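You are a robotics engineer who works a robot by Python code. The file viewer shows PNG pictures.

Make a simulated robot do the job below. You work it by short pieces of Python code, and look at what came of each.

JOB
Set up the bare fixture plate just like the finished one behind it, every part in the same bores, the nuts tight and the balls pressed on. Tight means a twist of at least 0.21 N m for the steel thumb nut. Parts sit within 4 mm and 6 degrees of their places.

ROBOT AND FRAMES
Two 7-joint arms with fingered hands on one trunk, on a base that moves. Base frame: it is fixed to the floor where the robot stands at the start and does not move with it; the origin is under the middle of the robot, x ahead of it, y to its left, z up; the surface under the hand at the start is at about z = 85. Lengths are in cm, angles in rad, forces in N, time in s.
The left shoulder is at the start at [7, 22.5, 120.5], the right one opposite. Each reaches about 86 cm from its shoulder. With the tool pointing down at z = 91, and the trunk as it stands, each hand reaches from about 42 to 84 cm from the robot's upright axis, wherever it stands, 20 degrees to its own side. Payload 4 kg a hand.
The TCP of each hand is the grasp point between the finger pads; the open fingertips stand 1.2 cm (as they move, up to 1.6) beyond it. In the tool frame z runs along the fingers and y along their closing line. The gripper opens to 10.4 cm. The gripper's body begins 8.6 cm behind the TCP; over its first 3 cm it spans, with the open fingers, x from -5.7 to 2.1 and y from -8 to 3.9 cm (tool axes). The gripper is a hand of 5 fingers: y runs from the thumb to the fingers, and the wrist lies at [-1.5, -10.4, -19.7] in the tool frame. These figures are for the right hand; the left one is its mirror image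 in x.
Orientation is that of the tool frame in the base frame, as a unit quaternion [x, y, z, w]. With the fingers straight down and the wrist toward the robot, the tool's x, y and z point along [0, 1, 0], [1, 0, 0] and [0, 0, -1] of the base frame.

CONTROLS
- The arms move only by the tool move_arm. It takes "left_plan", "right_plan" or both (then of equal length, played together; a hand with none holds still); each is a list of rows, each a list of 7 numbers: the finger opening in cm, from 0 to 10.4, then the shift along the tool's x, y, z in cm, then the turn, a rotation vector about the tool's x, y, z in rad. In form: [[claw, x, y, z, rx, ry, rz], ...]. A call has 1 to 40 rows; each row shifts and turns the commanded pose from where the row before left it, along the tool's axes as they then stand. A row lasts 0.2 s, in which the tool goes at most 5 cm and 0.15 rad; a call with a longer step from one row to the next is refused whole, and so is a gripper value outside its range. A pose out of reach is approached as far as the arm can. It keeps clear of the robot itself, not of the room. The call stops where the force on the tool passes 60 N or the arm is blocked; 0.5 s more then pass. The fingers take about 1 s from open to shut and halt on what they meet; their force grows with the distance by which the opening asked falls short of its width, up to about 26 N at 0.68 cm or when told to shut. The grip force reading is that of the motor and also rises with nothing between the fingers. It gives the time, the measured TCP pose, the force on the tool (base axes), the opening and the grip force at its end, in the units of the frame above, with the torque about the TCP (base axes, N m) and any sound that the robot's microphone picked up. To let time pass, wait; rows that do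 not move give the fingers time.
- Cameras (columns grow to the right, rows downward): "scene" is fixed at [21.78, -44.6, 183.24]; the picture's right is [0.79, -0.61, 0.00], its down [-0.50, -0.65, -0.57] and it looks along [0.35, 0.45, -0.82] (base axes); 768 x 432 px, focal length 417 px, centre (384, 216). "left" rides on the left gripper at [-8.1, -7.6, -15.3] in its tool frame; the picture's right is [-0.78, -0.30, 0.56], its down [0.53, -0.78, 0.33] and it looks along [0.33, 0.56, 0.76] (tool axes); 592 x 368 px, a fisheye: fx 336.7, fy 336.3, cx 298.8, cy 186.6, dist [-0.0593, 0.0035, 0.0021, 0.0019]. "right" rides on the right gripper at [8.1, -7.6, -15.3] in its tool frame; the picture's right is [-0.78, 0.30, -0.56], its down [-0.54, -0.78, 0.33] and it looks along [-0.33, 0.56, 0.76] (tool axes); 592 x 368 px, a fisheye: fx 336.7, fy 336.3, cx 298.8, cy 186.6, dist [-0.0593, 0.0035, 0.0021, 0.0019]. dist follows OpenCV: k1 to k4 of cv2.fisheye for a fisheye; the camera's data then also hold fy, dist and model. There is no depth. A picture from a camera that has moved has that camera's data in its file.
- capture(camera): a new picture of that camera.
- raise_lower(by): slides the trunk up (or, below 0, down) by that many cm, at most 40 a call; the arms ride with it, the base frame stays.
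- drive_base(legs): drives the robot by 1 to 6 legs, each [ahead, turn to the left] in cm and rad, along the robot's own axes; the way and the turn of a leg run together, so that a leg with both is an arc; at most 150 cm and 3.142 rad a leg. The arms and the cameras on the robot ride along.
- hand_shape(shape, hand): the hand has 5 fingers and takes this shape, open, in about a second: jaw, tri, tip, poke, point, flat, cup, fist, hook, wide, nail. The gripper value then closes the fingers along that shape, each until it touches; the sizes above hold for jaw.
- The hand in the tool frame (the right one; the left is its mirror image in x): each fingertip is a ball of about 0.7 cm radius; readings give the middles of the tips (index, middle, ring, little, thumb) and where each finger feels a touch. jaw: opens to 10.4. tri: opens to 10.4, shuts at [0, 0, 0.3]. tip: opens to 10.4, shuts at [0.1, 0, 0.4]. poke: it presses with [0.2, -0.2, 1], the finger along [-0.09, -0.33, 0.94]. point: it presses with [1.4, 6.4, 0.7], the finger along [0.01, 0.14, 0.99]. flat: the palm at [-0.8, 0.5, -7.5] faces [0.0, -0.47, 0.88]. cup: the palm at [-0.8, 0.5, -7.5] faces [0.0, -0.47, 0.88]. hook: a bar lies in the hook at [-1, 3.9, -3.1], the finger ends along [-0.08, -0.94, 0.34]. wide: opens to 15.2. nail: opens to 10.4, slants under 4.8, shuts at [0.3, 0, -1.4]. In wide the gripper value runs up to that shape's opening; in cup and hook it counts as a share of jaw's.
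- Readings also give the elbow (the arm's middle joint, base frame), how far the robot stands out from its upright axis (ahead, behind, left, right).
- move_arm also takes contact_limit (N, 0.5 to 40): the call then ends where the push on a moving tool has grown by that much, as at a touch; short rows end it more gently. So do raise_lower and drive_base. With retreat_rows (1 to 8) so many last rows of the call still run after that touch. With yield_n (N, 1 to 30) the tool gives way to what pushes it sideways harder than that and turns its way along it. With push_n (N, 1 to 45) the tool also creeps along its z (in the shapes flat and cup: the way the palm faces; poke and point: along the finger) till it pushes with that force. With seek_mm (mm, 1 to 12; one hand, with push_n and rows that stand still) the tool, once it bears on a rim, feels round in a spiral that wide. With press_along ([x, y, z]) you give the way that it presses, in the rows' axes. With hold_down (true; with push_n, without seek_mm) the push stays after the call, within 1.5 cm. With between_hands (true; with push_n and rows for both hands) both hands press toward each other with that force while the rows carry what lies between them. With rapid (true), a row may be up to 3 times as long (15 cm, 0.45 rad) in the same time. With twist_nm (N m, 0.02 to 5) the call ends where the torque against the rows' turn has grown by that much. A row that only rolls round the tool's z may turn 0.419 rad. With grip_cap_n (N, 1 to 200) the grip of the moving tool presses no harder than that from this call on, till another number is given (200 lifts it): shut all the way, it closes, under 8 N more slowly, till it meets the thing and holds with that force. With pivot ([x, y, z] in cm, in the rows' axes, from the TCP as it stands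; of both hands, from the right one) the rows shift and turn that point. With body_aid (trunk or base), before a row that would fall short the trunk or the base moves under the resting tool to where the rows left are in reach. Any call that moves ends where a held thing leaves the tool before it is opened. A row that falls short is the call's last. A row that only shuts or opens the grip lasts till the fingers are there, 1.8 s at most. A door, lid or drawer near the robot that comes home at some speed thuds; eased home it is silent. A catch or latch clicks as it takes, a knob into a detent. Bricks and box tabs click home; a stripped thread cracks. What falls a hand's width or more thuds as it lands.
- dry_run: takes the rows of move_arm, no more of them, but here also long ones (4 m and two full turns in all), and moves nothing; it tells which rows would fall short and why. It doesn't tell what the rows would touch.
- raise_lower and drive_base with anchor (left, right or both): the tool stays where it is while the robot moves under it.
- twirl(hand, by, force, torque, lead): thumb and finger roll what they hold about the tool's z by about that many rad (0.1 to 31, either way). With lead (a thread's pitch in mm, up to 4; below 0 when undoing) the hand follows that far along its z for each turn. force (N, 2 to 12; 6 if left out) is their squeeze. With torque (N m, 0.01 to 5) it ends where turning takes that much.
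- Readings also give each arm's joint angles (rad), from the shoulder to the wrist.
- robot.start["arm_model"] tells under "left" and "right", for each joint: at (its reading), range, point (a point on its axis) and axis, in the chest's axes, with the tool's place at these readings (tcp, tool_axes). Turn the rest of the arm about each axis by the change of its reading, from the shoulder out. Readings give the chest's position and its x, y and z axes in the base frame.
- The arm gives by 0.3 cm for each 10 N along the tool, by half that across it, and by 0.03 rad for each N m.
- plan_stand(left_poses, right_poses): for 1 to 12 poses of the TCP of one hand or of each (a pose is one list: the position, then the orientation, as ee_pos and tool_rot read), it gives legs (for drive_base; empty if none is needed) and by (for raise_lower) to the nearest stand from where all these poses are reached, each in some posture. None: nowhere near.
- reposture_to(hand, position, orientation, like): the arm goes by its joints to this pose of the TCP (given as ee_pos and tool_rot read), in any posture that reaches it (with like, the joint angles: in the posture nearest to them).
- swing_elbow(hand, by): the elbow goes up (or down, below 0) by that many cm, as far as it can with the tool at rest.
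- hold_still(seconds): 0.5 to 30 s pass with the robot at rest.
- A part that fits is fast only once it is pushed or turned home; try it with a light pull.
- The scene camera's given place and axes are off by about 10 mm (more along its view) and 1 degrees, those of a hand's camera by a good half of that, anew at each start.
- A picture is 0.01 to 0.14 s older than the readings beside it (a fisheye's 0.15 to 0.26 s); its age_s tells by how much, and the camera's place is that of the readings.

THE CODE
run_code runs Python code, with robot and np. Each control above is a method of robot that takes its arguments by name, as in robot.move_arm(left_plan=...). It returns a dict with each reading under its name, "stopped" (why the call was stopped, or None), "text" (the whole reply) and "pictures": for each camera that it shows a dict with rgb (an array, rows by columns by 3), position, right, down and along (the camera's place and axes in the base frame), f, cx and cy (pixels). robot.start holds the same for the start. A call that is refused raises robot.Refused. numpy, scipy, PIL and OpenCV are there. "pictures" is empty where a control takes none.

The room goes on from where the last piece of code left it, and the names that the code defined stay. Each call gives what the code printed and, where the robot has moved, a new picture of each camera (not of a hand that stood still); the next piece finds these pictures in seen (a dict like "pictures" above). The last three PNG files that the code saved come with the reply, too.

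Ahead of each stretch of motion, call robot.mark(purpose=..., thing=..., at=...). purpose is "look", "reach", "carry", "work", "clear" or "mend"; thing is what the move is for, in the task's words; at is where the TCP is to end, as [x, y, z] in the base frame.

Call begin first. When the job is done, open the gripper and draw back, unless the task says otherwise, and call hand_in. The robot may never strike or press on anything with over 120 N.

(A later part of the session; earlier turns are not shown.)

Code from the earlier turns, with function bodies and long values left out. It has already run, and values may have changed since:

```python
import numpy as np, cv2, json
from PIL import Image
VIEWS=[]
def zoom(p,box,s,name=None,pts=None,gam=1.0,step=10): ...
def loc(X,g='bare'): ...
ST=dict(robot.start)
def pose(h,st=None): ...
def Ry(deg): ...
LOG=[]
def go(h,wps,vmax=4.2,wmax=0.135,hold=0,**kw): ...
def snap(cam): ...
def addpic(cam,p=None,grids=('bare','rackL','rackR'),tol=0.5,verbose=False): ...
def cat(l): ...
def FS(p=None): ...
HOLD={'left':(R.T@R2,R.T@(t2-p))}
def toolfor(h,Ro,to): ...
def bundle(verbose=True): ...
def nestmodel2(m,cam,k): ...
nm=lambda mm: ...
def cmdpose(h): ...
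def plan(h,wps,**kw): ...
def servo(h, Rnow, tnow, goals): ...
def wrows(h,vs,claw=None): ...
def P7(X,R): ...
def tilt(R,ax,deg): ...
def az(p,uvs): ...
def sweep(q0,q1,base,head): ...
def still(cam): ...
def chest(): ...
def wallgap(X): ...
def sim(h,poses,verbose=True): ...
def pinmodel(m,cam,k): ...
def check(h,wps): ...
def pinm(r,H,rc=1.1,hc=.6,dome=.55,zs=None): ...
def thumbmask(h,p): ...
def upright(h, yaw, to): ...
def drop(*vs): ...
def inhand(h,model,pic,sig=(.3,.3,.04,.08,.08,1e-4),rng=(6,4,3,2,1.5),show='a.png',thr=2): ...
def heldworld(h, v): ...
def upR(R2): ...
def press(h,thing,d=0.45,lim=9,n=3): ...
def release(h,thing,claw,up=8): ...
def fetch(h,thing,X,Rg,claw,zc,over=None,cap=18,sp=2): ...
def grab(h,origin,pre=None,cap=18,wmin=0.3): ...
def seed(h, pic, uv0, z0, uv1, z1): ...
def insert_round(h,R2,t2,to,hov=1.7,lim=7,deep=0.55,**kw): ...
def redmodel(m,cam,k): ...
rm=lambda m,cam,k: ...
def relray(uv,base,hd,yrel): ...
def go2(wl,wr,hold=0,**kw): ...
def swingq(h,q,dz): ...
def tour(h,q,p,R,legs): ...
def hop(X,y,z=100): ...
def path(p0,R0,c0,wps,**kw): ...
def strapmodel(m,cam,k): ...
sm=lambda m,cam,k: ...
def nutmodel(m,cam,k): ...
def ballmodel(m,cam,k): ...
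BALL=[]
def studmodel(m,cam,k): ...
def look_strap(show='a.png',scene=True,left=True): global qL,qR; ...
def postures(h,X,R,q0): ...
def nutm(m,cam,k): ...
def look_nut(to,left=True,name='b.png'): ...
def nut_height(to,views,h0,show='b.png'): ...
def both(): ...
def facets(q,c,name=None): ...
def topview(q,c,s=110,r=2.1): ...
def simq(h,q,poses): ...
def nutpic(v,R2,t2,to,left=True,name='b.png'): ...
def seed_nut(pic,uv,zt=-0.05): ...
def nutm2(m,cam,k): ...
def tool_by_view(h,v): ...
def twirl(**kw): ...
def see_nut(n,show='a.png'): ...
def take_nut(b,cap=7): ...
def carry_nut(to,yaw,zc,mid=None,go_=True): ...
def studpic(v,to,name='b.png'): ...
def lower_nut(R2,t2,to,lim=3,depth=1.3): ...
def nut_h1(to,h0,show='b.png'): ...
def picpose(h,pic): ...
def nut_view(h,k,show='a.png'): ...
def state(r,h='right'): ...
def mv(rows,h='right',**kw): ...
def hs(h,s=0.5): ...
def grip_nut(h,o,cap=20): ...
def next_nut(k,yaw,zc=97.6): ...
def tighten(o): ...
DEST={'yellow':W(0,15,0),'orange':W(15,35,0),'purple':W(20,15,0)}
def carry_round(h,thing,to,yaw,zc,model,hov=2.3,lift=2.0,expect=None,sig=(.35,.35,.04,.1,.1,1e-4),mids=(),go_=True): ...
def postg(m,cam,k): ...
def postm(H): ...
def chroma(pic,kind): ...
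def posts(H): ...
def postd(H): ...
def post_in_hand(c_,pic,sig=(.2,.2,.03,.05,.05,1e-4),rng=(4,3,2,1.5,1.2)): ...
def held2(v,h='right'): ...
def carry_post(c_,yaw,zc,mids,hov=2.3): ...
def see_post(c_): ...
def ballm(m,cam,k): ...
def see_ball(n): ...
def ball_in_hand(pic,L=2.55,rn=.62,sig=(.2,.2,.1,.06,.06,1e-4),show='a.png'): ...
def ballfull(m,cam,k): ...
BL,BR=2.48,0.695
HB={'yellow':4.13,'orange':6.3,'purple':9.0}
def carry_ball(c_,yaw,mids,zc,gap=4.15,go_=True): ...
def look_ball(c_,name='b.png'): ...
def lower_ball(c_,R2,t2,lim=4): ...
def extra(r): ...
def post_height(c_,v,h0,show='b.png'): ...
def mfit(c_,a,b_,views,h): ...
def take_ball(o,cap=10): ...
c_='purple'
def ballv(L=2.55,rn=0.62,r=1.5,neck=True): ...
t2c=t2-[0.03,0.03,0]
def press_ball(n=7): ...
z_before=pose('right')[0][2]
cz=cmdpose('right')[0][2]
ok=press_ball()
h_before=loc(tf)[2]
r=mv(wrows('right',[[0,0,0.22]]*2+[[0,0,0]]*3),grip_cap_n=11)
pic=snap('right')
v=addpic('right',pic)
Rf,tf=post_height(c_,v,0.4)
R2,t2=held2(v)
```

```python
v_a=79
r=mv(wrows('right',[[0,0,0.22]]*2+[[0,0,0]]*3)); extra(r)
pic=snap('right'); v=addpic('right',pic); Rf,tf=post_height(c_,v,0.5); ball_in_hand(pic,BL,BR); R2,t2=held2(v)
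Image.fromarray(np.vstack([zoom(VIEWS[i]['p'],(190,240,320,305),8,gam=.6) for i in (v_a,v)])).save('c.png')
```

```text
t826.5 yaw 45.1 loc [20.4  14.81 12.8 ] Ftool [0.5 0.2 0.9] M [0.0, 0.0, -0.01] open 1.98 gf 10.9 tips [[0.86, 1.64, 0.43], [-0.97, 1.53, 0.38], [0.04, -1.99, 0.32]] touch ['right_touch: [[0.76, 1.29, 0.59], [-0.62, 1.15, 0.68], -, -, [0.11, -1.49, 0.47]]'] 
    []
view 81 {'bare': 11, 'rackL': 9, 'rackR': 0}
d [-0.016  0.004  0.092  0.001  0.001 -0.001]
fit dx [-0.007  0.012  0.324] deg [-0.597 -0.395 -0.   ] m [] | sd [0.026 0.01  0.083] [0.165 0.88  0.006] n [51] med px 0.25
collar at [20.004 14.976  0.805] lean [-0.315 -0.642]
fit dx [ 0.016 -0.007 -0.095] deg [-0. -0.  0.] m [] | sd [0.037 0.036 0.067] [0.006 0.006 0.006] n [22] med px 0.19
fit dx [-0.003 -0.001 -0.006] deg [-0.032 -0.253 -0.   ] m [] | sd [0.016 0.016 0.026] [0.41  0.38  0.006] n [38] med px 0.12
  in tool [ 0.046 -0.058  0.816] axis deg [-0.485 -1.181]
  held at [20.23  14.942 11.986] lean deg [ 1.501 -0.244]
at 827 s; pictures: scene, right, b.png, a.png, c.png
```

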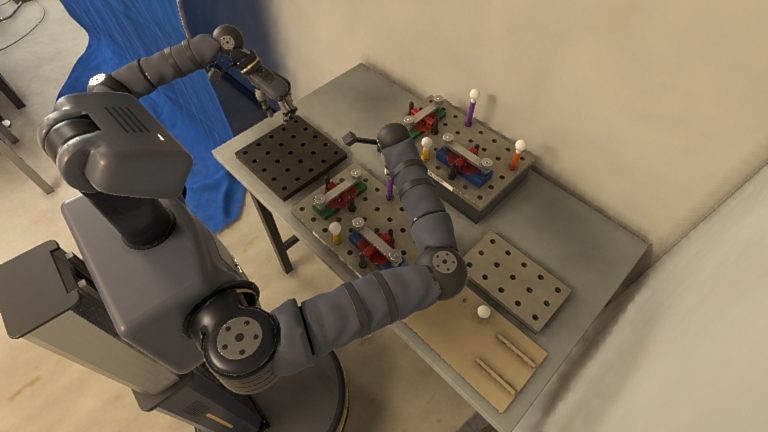

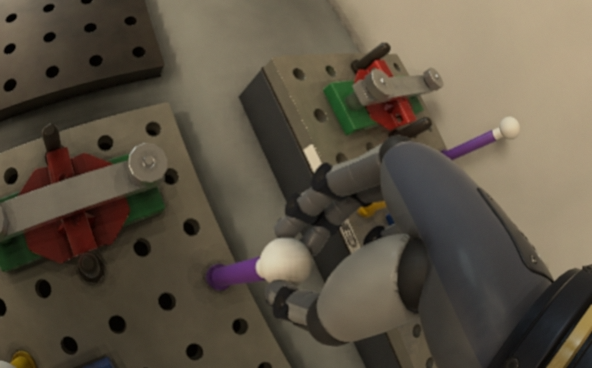

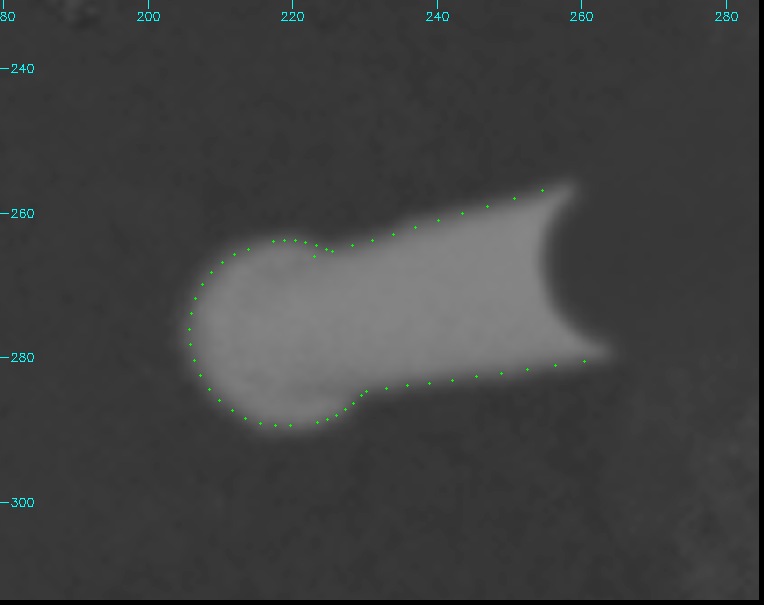

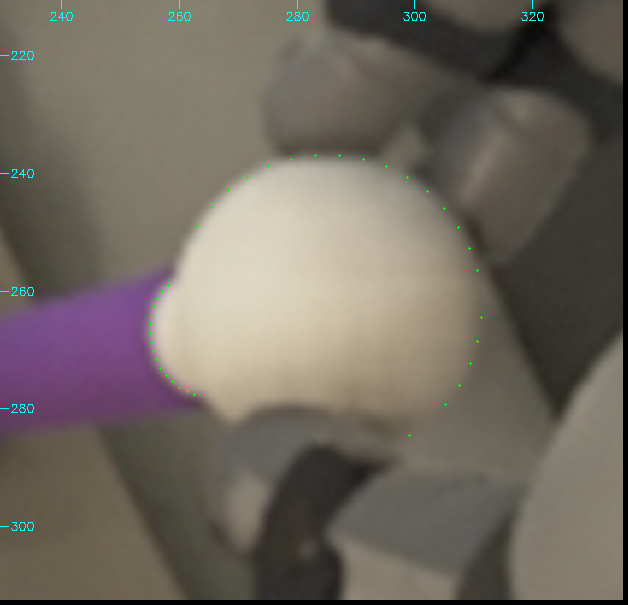

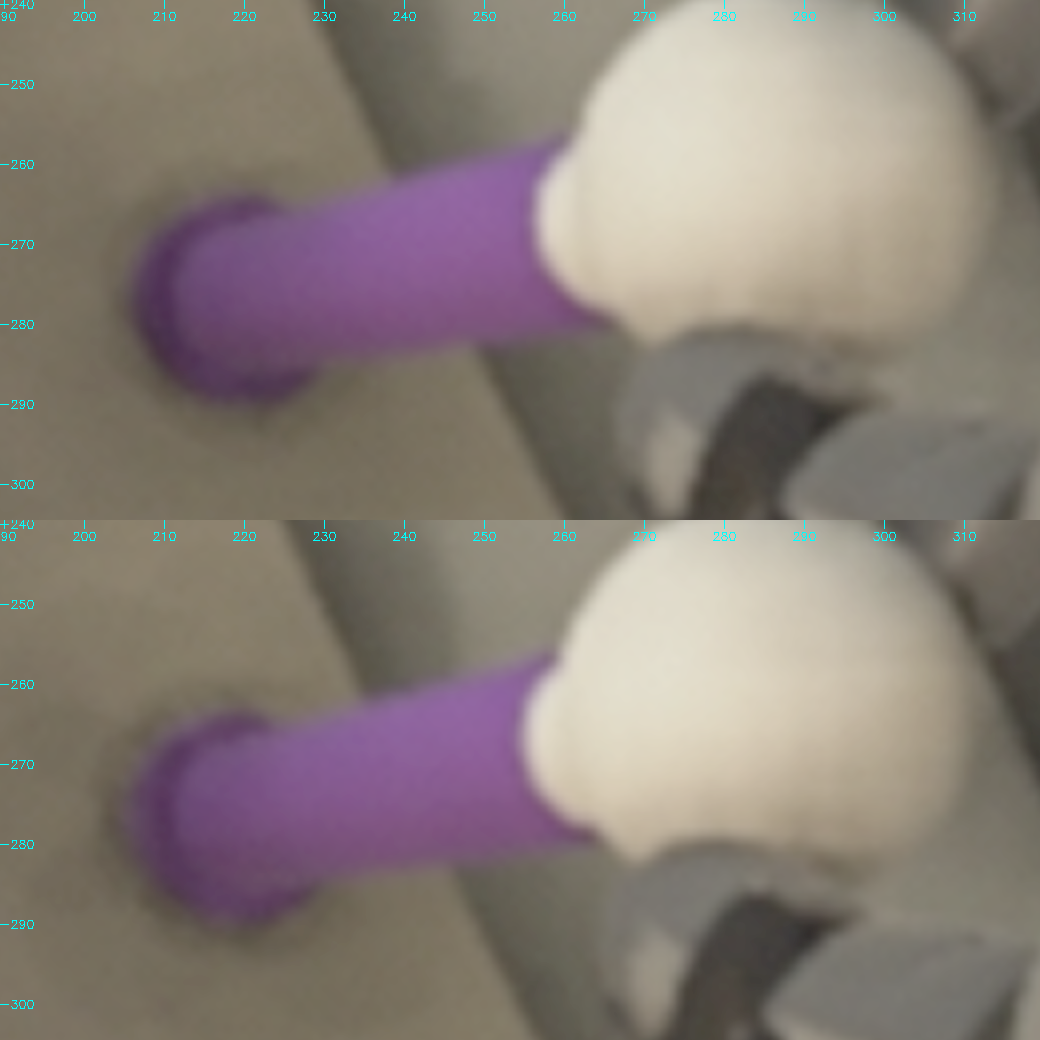

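```python
def set_back(c_,t2,n=5):
    d=(DEST[c_]-t2)*0.7
    r=mv(wrows('right',[[d[0],d[1],-0.15]]+[[0,0,-0.18]]*n+[[0,0,0]]*2),contact_limit=4); extra(r)
    pic=snap('right'); v=addpic('right',pic); Rf,tf=post_height(c_,v,0.1); ball_in_hand(pic,BL,BR); R2,t2=held2(v); return tf,t2
tf,t2=set_back(c_,t2)
if loc(t2)[2]<11.6:
    release('right','white ball',4.5)
    pc,Rc=cmdpose('right'); X=BALL[2]+[-0.08,-0.05,1.9]
    for yaw in (-15,-30,-45):
        wp=[(np.r_[pc[:2],102.3],Rc,4.5,0.8),(np.array([66,-14,100]),Ry(0),4.4,6),(np.r_[X[:2],94],Ry(yaw),4.4,2),(X,Ry(yaw),4.4,0,2)]
        print(yaw,check('right',wp))
```

```text
t828.4 yaw 45.1 loc [20.13 14.86 12.17] Ftool [0.5 0.2 0.9] M [0.0, 0.01, 0.02] open 1.98 gf 10.6 tips [[0.86, 1.64, 0.43], [-0.81, 1.68, 0.38], [0.04, -1.99, 0.32]] touch ['right_touch: [[0.75, 1.17, 0.62], [-0.64, 1.13, 0.55], -, -, [0.09, -1.51, 0.41]]'] stopped in row 7 (right hand): the force on the tool changed by as much as was asked; the commanded pose now lies on the row's line, as far along as the tool got
    ["stopped in row 7 (right hand): the force on the tool changed by as much as was asked; the commanded pose now lies on the row's line, as far along as the tool got"]
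view 82 {'bare': 11, 'rackL': 8, 'rackR': 0}
d [ 0.06   0.038  0.046  0.001  0.001 -0.   ]
fit dx [-0.032 -0.042 -0.089] deg [-1.062 -2.531 -0.   ] m [] | sd [0.027 0.01  0.085] [0.137 0.868 0.006] n [50] med px 0.15
collar at [19.973 15.029 -0.008] lean [-2.373 -1.379]
fit dx [-0.051 -0.06  -0.09 ] deg [-0.  0. -0.] m [] | sd [0.04  0.04  0.073] [0.006 0.006 0.006] n [24] med px 0.38
fit dx [-0.004  0.001 -0.007] deg [-0.391  0.947 -0.   ] m [] | sd [0.017 0.017 0.027] [0.43  0.388 0.006] n [39] med px 0.17
  in tool [-0.008  0.004  0.912] axis deg [ 0.462 -1.572]
  held at [20.015 14.918 11.245] lean deg [ 0.608 -0.77 ]
right t830.1 pos [67.39 12.65 99.48] loc [20.1  14.89 12.25] yaw 45.08 tilt [-2.04 -1.64] F [-0.1, -1.0, 1.0] M [0.04, -0.05, -0.01] open 4.43 gf 0.1  right joints allow a turn about the tool's z of: [2.094, -1.571]
end q [ 1.32  1.25 -1.61  1.95  0.77 -1.06  1.25] elbow [ 30.1 -46.2 117. ] min wall gap elbow 10.2 wrist 26.4 err 0.00
15 rows: every row is in reach
-15 False
end q [ 1.33  1.18 -1.61  1.95  0.72 -1.27  1.52] elbow [ 32.2 -45.2 116.6] min wall gap elbow 10.9 wrist 28.9 err 0.00
15 rows: every row is in reach
-30 True
end q [ 1.33  1.1  -1.6   1.92  0.74 -1.47  1.75] elbow [ 34.4 -43.9 116.1] min wall gap elbow 11.9 wrist 31.1 err 0.00
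17 rows: every row is in reach
-45 True
at 830 s; pictures: scene, right, b.png, a.png
```

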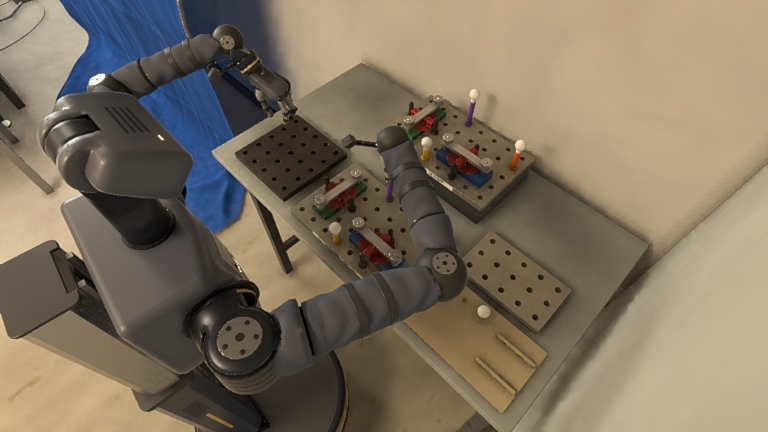

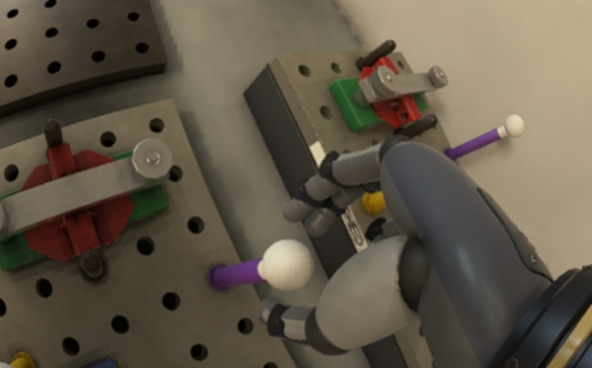

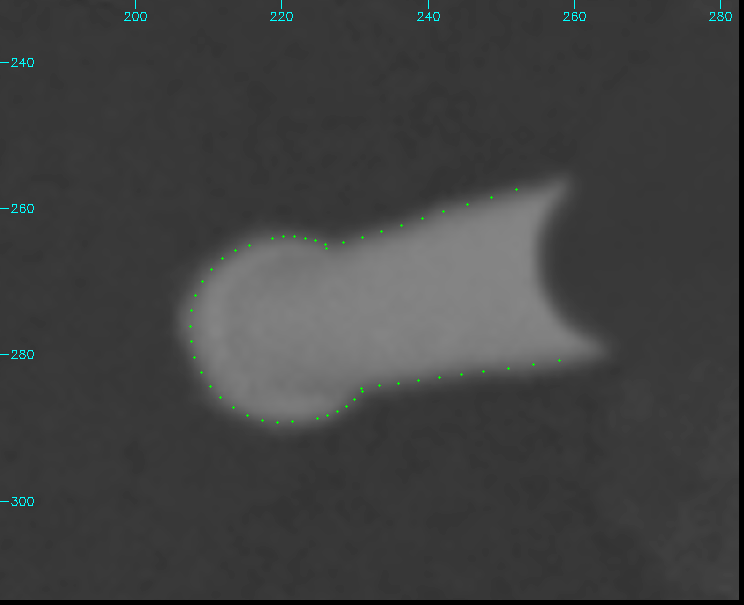

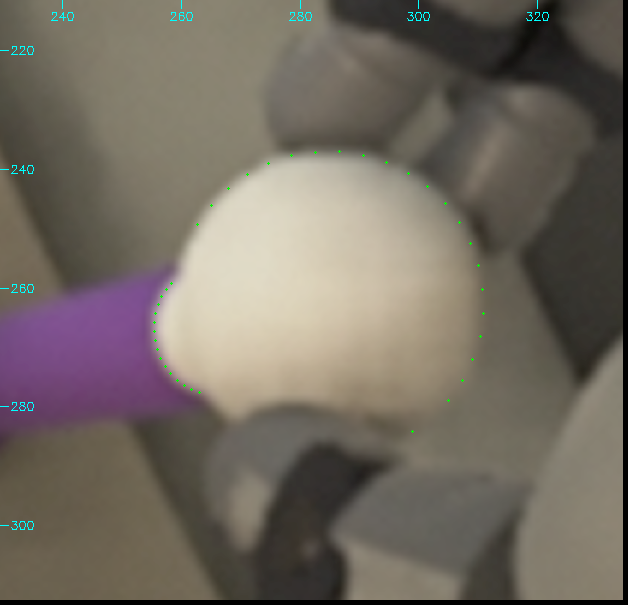

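```python
yaw=-38
wp=[(np.r_[pc[:2],102.8],Rc,4.5,0.8),(np.array([66,-14,100]),Ry(-5),4.4,6),(np.r_[X[:2],94],Ry(yaw),4.4,2),(X,Ry(yaw),4.4,0,2)]
print(np.array([p_[0] for p_ in path(pc,Rc,4.5,wp)[0]]).round(1).tolist())
if check('right',wp):
    robot.mark(purpose='reach',thing='white ball',at=(BALL[2]+[0,0,0.5]).tolist())
    r=go('right',wp,hold=3); print(ST['right_elbow'])
    b,o=see_ball(2)
```

```text
[[67.4, 12.7, 100.6], [67.4, 12.1, 102.7], [67.2, 8.3, 102.3], [66.9, 4.3, 101.9], [66.7, 0.3, 101.5], [66.5, -3.7, 101.1], [66.3, -7.8, 100.7], [66.1, -11.4, 100.1], [65.8, -14.9, 99.3], [65.3, -18.6, 98.1], [64.9, -21.9, 96.7], [64.4, -25.1, 95.3], [64.1, -27.2, 94.3], [64.0, -28.2, 93.0], [64.0, -28.3, 91.0], [64.0, -28.3, 90.0]]
end q [ 1.34  1.14 -1.62  1.94  0.73 -1.37  1.65] elbow [ 33.4 -44.5 116.4] min wall gap elbow 11.4 wrist 30.1 err 0.00
16 rows: every row is in reach
right t834.1 pos [ 64.07 -28.22  90.04] loc [11.54 54.99  2.81] yaw -37.79 tilt [ 0.15 -0.05] F [0.1, -0.3, 0.3] M [-0.01, -0.02, -0.01] open 4.40 gf 0.0  right joints allow a turn about the tool's z of: [1.745, -4.014]
[33.5, -44.27, 115.97]
fit dx [-0.038 -0.051 -0.022] deg [ 0. -0. -0.] m [] | sd [0.007 0.031 0.043] [0.006 0.006 0.006] n [31] med px 0.13
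ball in tool [-0.077 -0.026  1.926] [11.466 55.038  0.89 ]
at 834 s; pictures: scene, right, a.png
```

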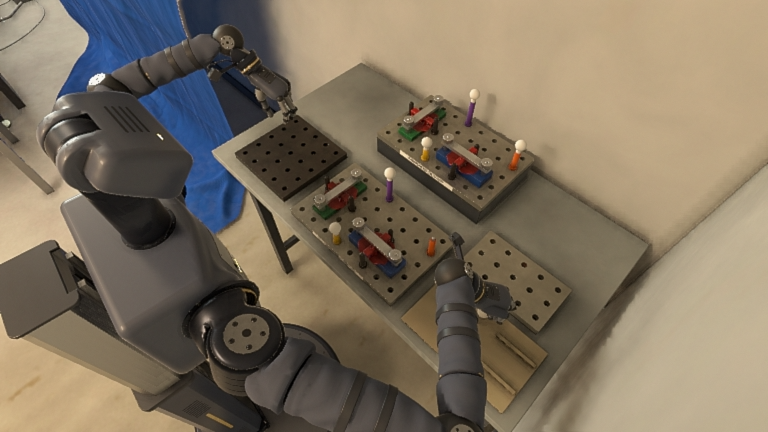

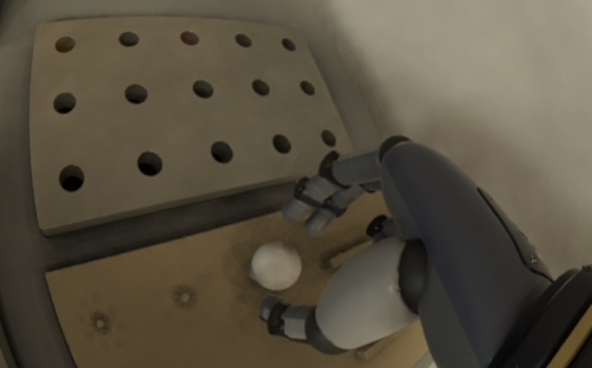

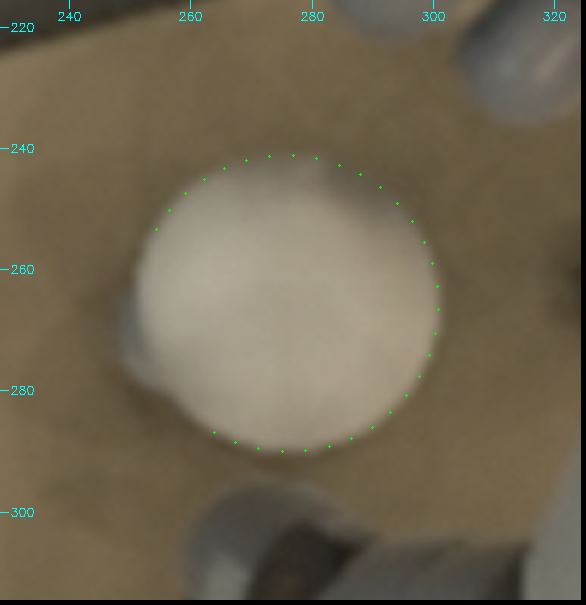

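```python
take_ball(o+[0,0.07,0.07]); ball_in_hand(snap('right'),BL,BR,show='c.png')
c_='orange'; pc,Rc=cmdpose('right')
mids=[(np.array([64.3,-25.5,95.5]),Ry(-32),0,3),(np.array([64.8,-15,99.6]),Ry(-5),0,4)]
if abs(np.degrees(HOLD['right'][0][:2,2])).max()<10:
    v,R2,t2=carry_ball(c_,20,mids,99.8)
```

```text
t836.9 yaw -37.8 loc [11.34 54.94  1.48] Ftool [ 0.1  0.2 -0.6] M [-0.02, -0.02, -0.01] open 2.23 gf 7.7 tips [[0.79, 1.69, 0.34], [-0.93, 1.65, 0.37], [0.03, -2.06, 0.31]] touch ['right_touch: [[0.65, 1.25, 0.53], [-0.7, 1.15, 0.52], -, -, [-0.09, -1.43, 0.36]]'] 
fit dx [-0.01   0.221 -0.08 ] deg [ 0. -0. -0.] m [] | sd [0.034 0.033 0.059] [0.006 0.006 0.006] n [24] med px 0.19
fit dx [-0.002 -0.005 -0.001] deg [-1.542 -0.327  0.   ] m [] | sd [0.016 0.017 0.026] [0.483 0.449 0.006] n [36] med px 0.10
  in tool [ 0.038 -0.046  0.542] axis deg [-0.327 -1.542]
end q [ 1.47  0.88 -1.51  1.96  1.05 -1.15  0.86] elbow [ 40.6 -39.5 118. ] min wall gap elbow 11.4 wrist 30.1 err 0.00
14 rows: every row is in reach
[[63.8, -28.3, 89.3], [63.8, -28.3, 90.1], [63.9, -27.7, 91.3], [64.2, -26.3, 93.8], [64.4, -24.0, 95.9], [64.5, -21.4, 97.1], [64.6, -18.5, 98.2], [64.8, -15.8, 99.1], [64.8, -13.4, 99.5], [64.9, -11.2, 99.7], [65.0, -9.4, 99.7], [65.0, -8.7, 99.7], [65.0, -8.0, 99.1], [65.0, -8.0, 98.2]]
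right t840.4 pos [65.1  -7.97 98.12] loc [15.17 35.04 10.89] yaw 19.79 tilt [-1.61 -0.69] F [0.0, -0.6, 0.0] M [0.03, 0.05, 0.03] open 2.16 gf 10.1  right_touch: [[0.53, 1.27, 0.62], [-0.72, 1.11, 0.51], -, -, [-0.14, -1.53, 0.42]] | right joints allow a turn about the tool's z of: [2.443, -3.316]
[40.65, -39.51, 118.67]
view 83 {'bare': 15, 'rackL': 0, 'rackR': 3}
d [ 0.139  0.092  0.027 -0.001 -0.001 -0.   ]
fit dx [-0.017 -0.03  -0.015] deg [-0. -0.  0.] m [] | sd [0.038 0.038 0.07 ] [0.006 0.006 0.006] n [24] med px 0.24
fit dx [-0.001 -0.002 -0.001] deg [0.227 0.531 0.   ] m [] | sd [0.016 0.017 0.027] [0.4   0.365 0.006] n [39] med px 0.10
  in tool [ 0.021 -0.013  0.557] axis deg [ 0.204 -1.316]
  held at [14.869 35.052 10.26 ] lean deg [ 0.403 -0.395]
neck end [14.851 35.069  7.78 ]
at 840 s; pictures: scene, right, c.png, a.png, b.png
```

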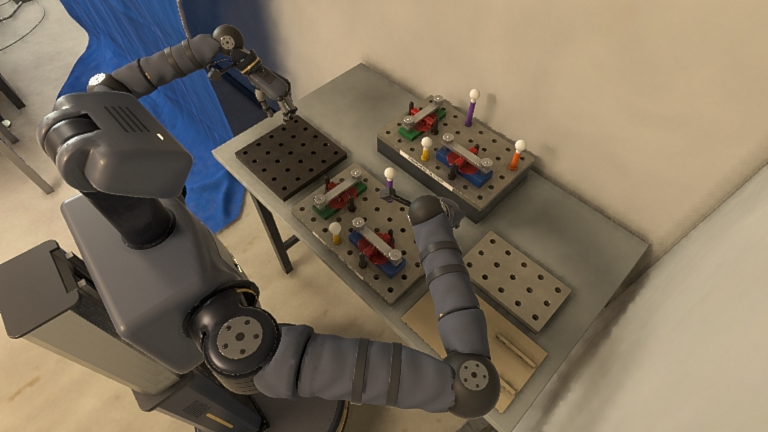

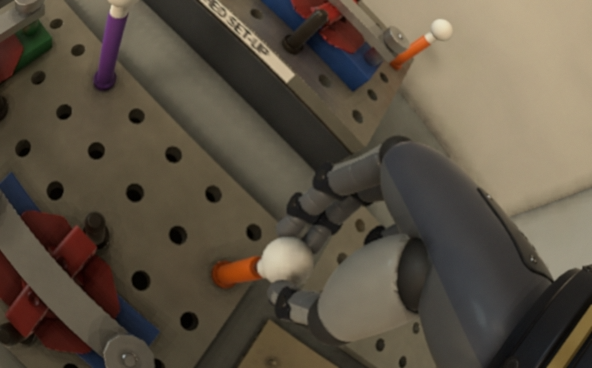

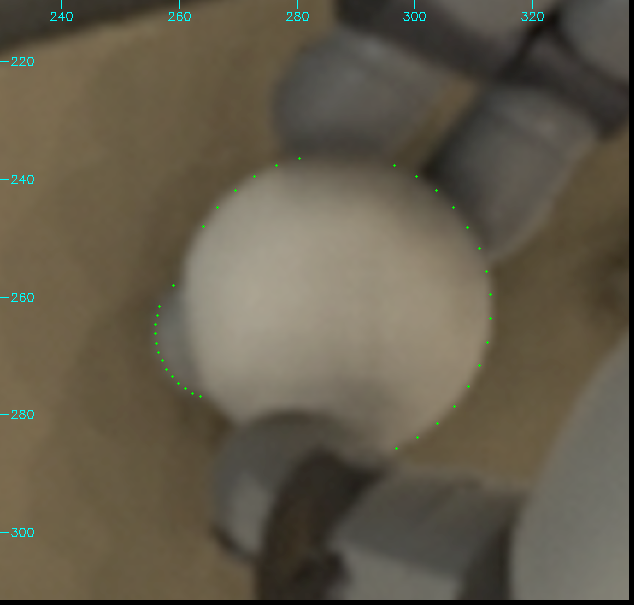

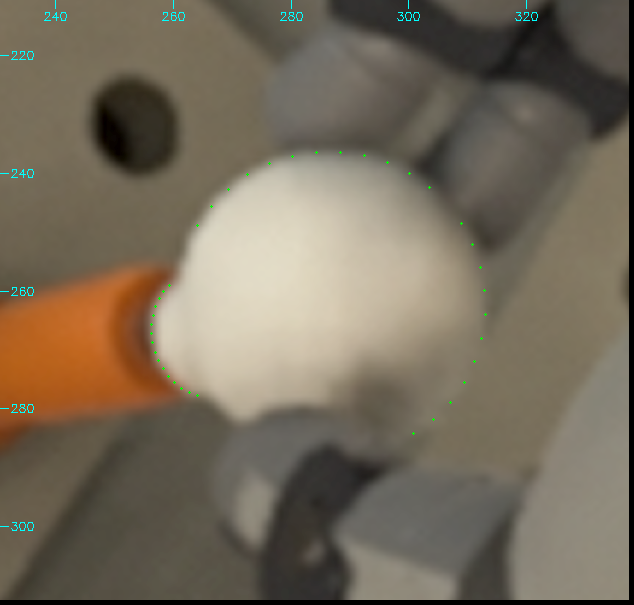

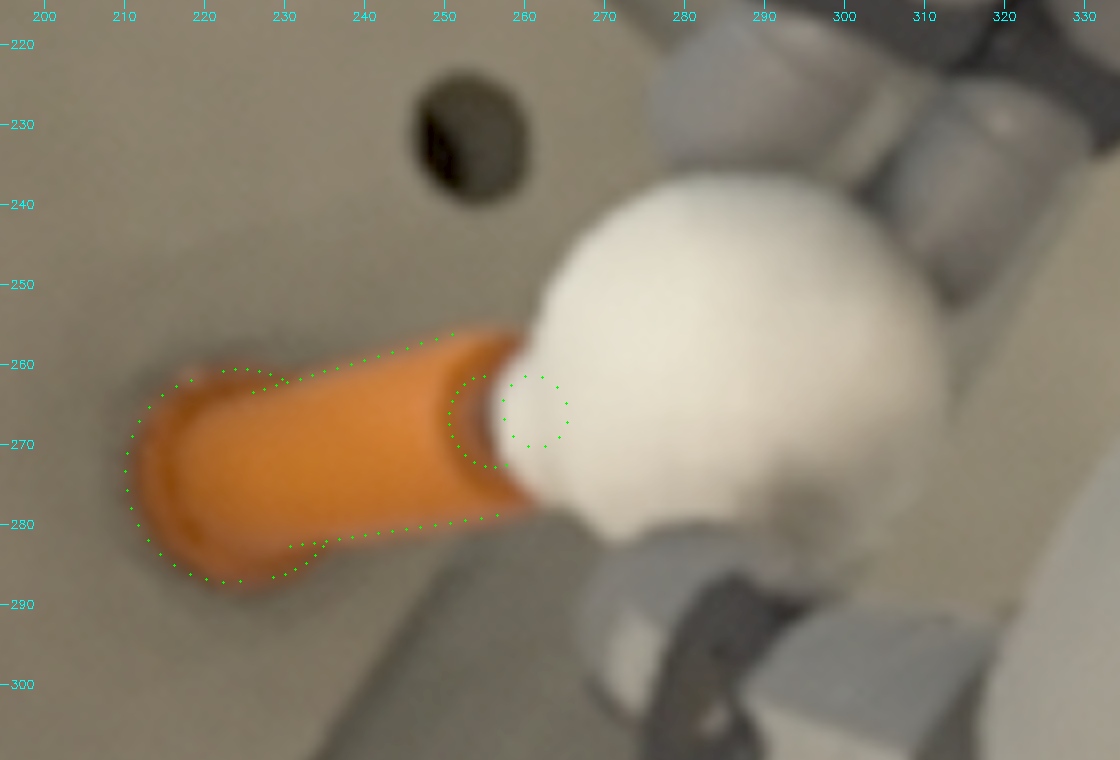

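```python
HB['orange']=6.47
v,R2,t2=lower_ball(c_,R2,t2)
```

```text
t842.7 yaw 19.8 loc [15.32 35.01  9.72] Ftool [-0.4 -0.7 -2.1] M [-0.03, 0.04, -0.02] open 2.00 gf 9.9 tips [[0.95, 1.73, 0.37], [-0.93, 1.65, 0.37], [-0.06, -1.96, 0.22]] touch ['right_touch: [[0.58, 1.3, 0.59], [-0.64, 1.19, 0.54], -, -, [0.03, -1.48, 0.43]]'] 
view 84 {'bare': 15, 'rackL': 0, 'rackR': 1}
d [-0.026 -0.047 -0.064  0.002 -0.001 -0.   ]
fit dx [0.029 0.043 0.02 ] deg [-0.  0.  0.] m [] | sd [0.035 0.034 0.062] [0.006 0.006 0.006] n [24] med px 0.19
fit dx [0.001 0.003 0.002] deg [-0.263  0.539  0.   ] m [] | sd [0.016 0.016 0.026] [0.394 0.355 0.006] n [40] med px 0.08
  in tool [ 0.051 -0.06   0.536] axis deg [ 0.743 -1.579]
  held at [15.14  34.921  9.149] lean deg [-0.073 -0.786]
neck end [15.143 34.955  6.669]
at 843 s; pictures: scene, right, a.png, b.png
```

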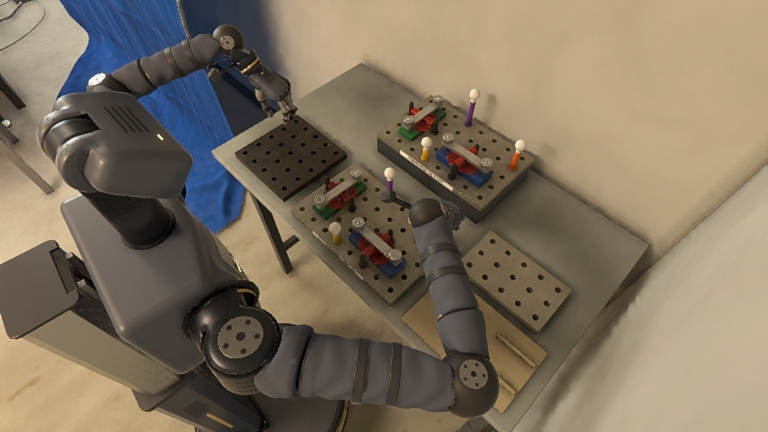

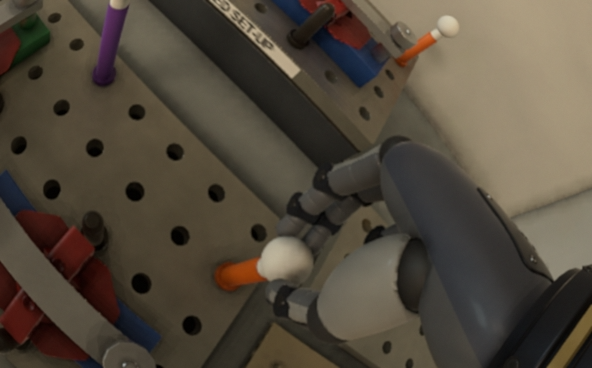

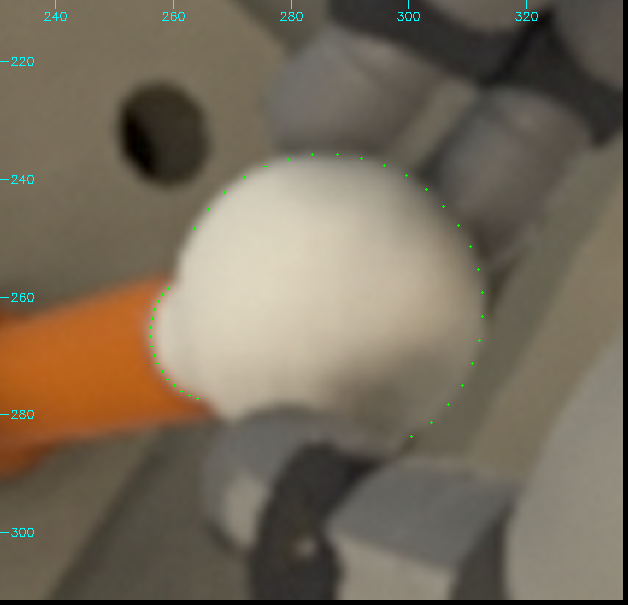

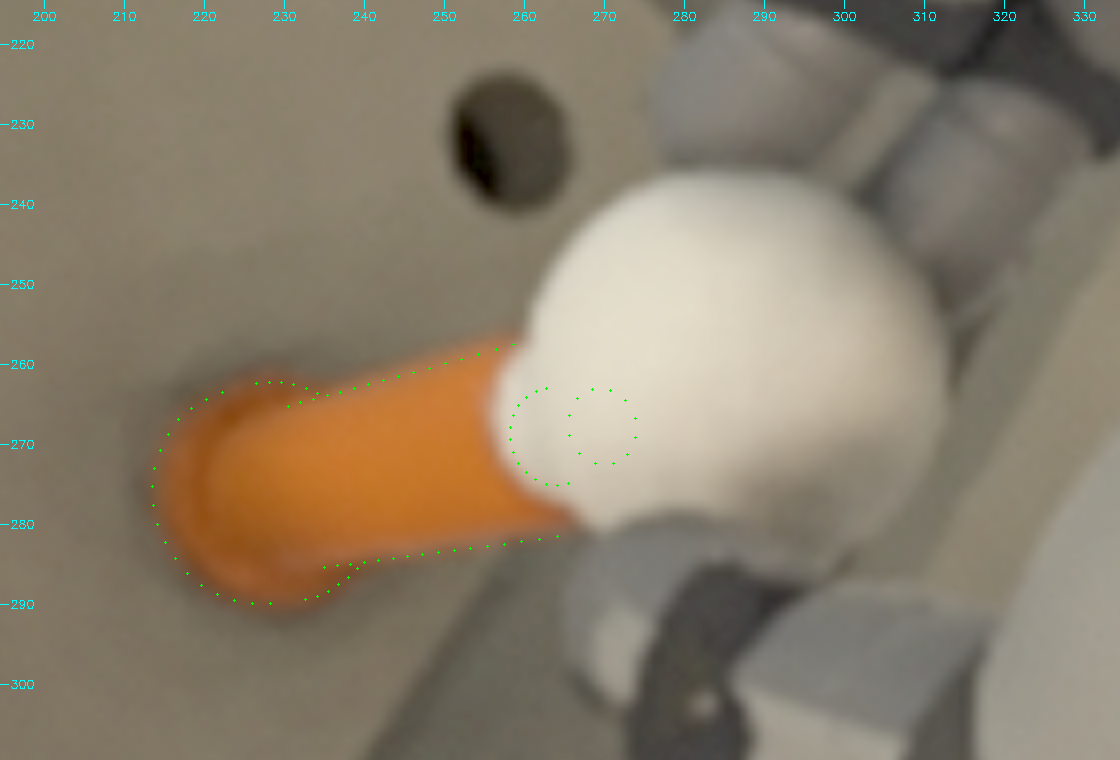

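```python
ok=press_ball(); print(ok)
pic=snap('right'); v=addpic('right',pic); v_a=v; Rf,tf=post_height(c_,v,0.0); ball_in_hand(pic,BL,BR); R2,t2=held2(v)
if ok:
    r=mv(wrows('right',[[0,0,0.24]]*3+[[0,0,0]]*3),grip_cap_n=11); extra(r)
    pic=snap('right'); v=addpic('right',pic); Rf,tf=post_height(c_,v,0.5); ball_in_hand(pic,BL,BR); R2,t2=held2(v)
    Image.fromarray(np.vstack([zoom(VIEWS[i]['p'],(190,240,320,305),8,gam=.6) for i in (v_a,v)])).save('c.png')
```

```text
t844.8 yaw 19.5 loc [15.3  34.95  9.72] Ftool [-0.4 -0.7 -2.1] M [0.03, 0.05, 0.01] open 1.96 gf 16.6 tips [[0.91, 1.62, 0.43], [-0.93, 1.65, 0.37], [-0.11, -1.93, 0.28]] touch ['right_touch: [[0.49, 1.33, 0.49], [-0.61, 1.23, 0.46], -, -, [-0.11, -1.34, 0.46]]'] stopped in row 8 (right hand): the force on the tool changed by as much as was asked; the commanded pose now lies on the row's line, as far along as the tool got
    ["stopped in row 8 (right hand): the force on the tool changed by as much as was asked; the commanded pose now lies on the row's line, as far along as the tool got"]
False
view 85 {'bare': 15, 'rackL': 0, 'rackR': 1}
d [ 0.088 -0.033  0.013  0.002  0.     0.001]
fit dx [-0.032  0.023  0.163] deg [-2.348 -1.805 -0.   ] m [] | sd [0.025 0.017 0.081] [0.505 0.856 0.006] n [48] med px 0.26
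collar at [14.985 34.968  0.143] lean [-1.487 -2.56 ]
fit dx [ 0.022 -0.021 -0.014] deg [ 0.  0. -0.] m [] | sd [0.034 0.034 0.062] [0.006 0.006 0.006] n [23] med px 0.11
fit dx [-0.001  0.    -0.001] deg [ 1.    -0.871 -0.   ] m [] | sd [0.016 0.016 0.026] [0.401 0.351 0.006] n [38] med px 0.07
  in tool [ 0.072 -0.039  0.55 ] axis deg [-0.128 -0.579]
  held at [15.159 34.926  9.076] lean deg [ 0.715 -0.126]
at 845 s; pictures: scene, b.png, a.png
```

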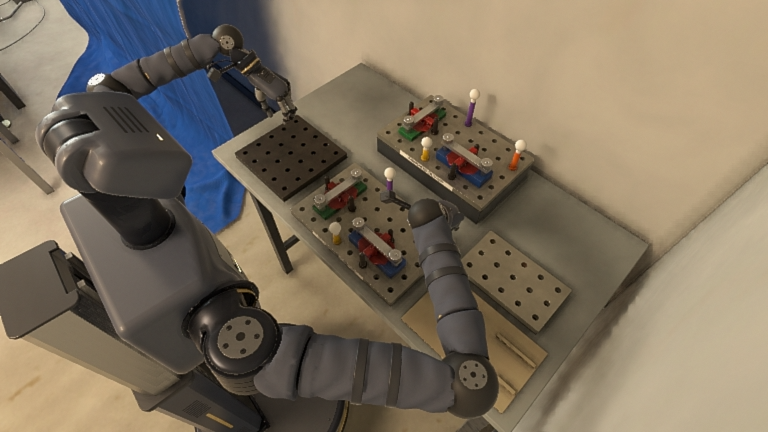

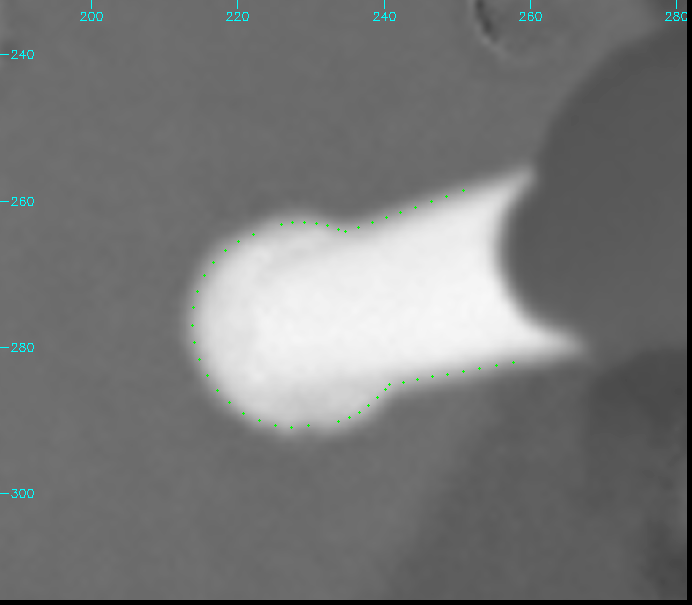

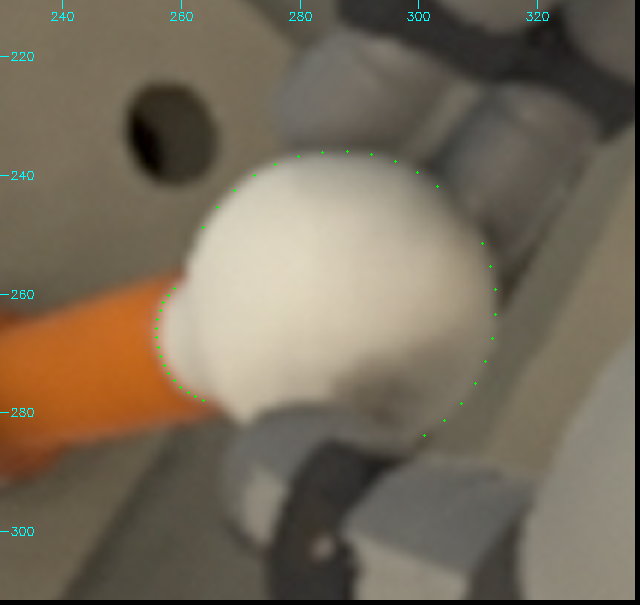

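```python
H_=[(r_['clock'],l) for r_ in LOG for l in r_['text'].split('\n') if l.startswith('heard')]; print(H_)
if not any(c>838 for c,_ in H_):
    d=DEST[c_]-t2
    r=mv(wrows('right',[[d[0]*.7,d[1]*.7,-0.05]]+[[0,0,-0.11]]*9+[[0,0,0]]*3),contact_limit=17,grip_cap_n=20); extra(r); ok='snap' in r['text']
    pic=snap('right'); v=addpic('right',pic); v_a=v; Rf,tf=post_height(c_,v,0.0); ball_in_hand(pic,BL,BR); R2,t2=held2(v)
```

```text
[(802.9, 'heard: snap'), (824.3, 'heard: snap'), (842.7, 'heard: snap')]
at 845 s; pictures: none, as the robot has not moved
```

```python
r=mv(wrows('right',[[-0.04,0,0.24]]*3+[[0,0,0]]*3),grip_cap_n=11); extra(r)
pic=snap('right'); v=addpic('right',pic); Rf,tf=post_height(c_,v,0.5); ball_in_hand(pic,BL,BR); R2,t2=held2(v)
Image.fromarray(np.vstack([zoom(VIEWS[i]['p'],(190,240,320,305),8,gam=.6) for i in (v_a,v)])).save('c.png')
```

```text
t846.2 yaw 19.6 loc [15.28 34.81 10.25] Ftool [0.2 0.1 0.5] M [0.01, 0.02, 0.03] open 1.80 gf 11.4 tips [[0.91, 1.62, 0.43], [-0.93, 1.65, 0.37], [-0.11, -1.93, 0.28]] touch ['right_touch: [[0.53, 1.23, 0.64], [-0.7, 1.16, 0.6], -, -, [-0.1, -1.46, 0.58]]'] 
    []
view 86 {'bare': 15, 'rackL': 0, 'rackR': 1}
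d [-0.069 -0.007  0.027  0.     0.    -0.002]
fit dx [-0.023  0.031  0.013] deg [-3.307 -3.106 -0.   ] m [] | sd [0.024 0.019 0.085] [0.519 0.85  0.006] n [47] med px 0.49
collar at [14.997 34.961  0.492] lean [-2.651 -3.676]
fit dx [ 0.079  0.079 -0.033] deg [ 0.  0. -0.] m [] | sd [0.037 0.038 0.068] [0.006 0.006 0.006] n [23] med px 0.14
fit dx [-0.001 -0.003  0.   ] deg [-0.542  0.041 -0.   ] m [] | sd [0.016 0.017 0.026] [0.406 0.355 0.006] n [38] med px 0.10
  in tool [ 0.15  -0.114  0.583] axis deg [-0.087 -1.121]
  held at [15.039 34.779  9.673] lean deg [ 0.203 -0.298]
at 846 s; pictures: scene, right, b.png, a.png, c.png
```

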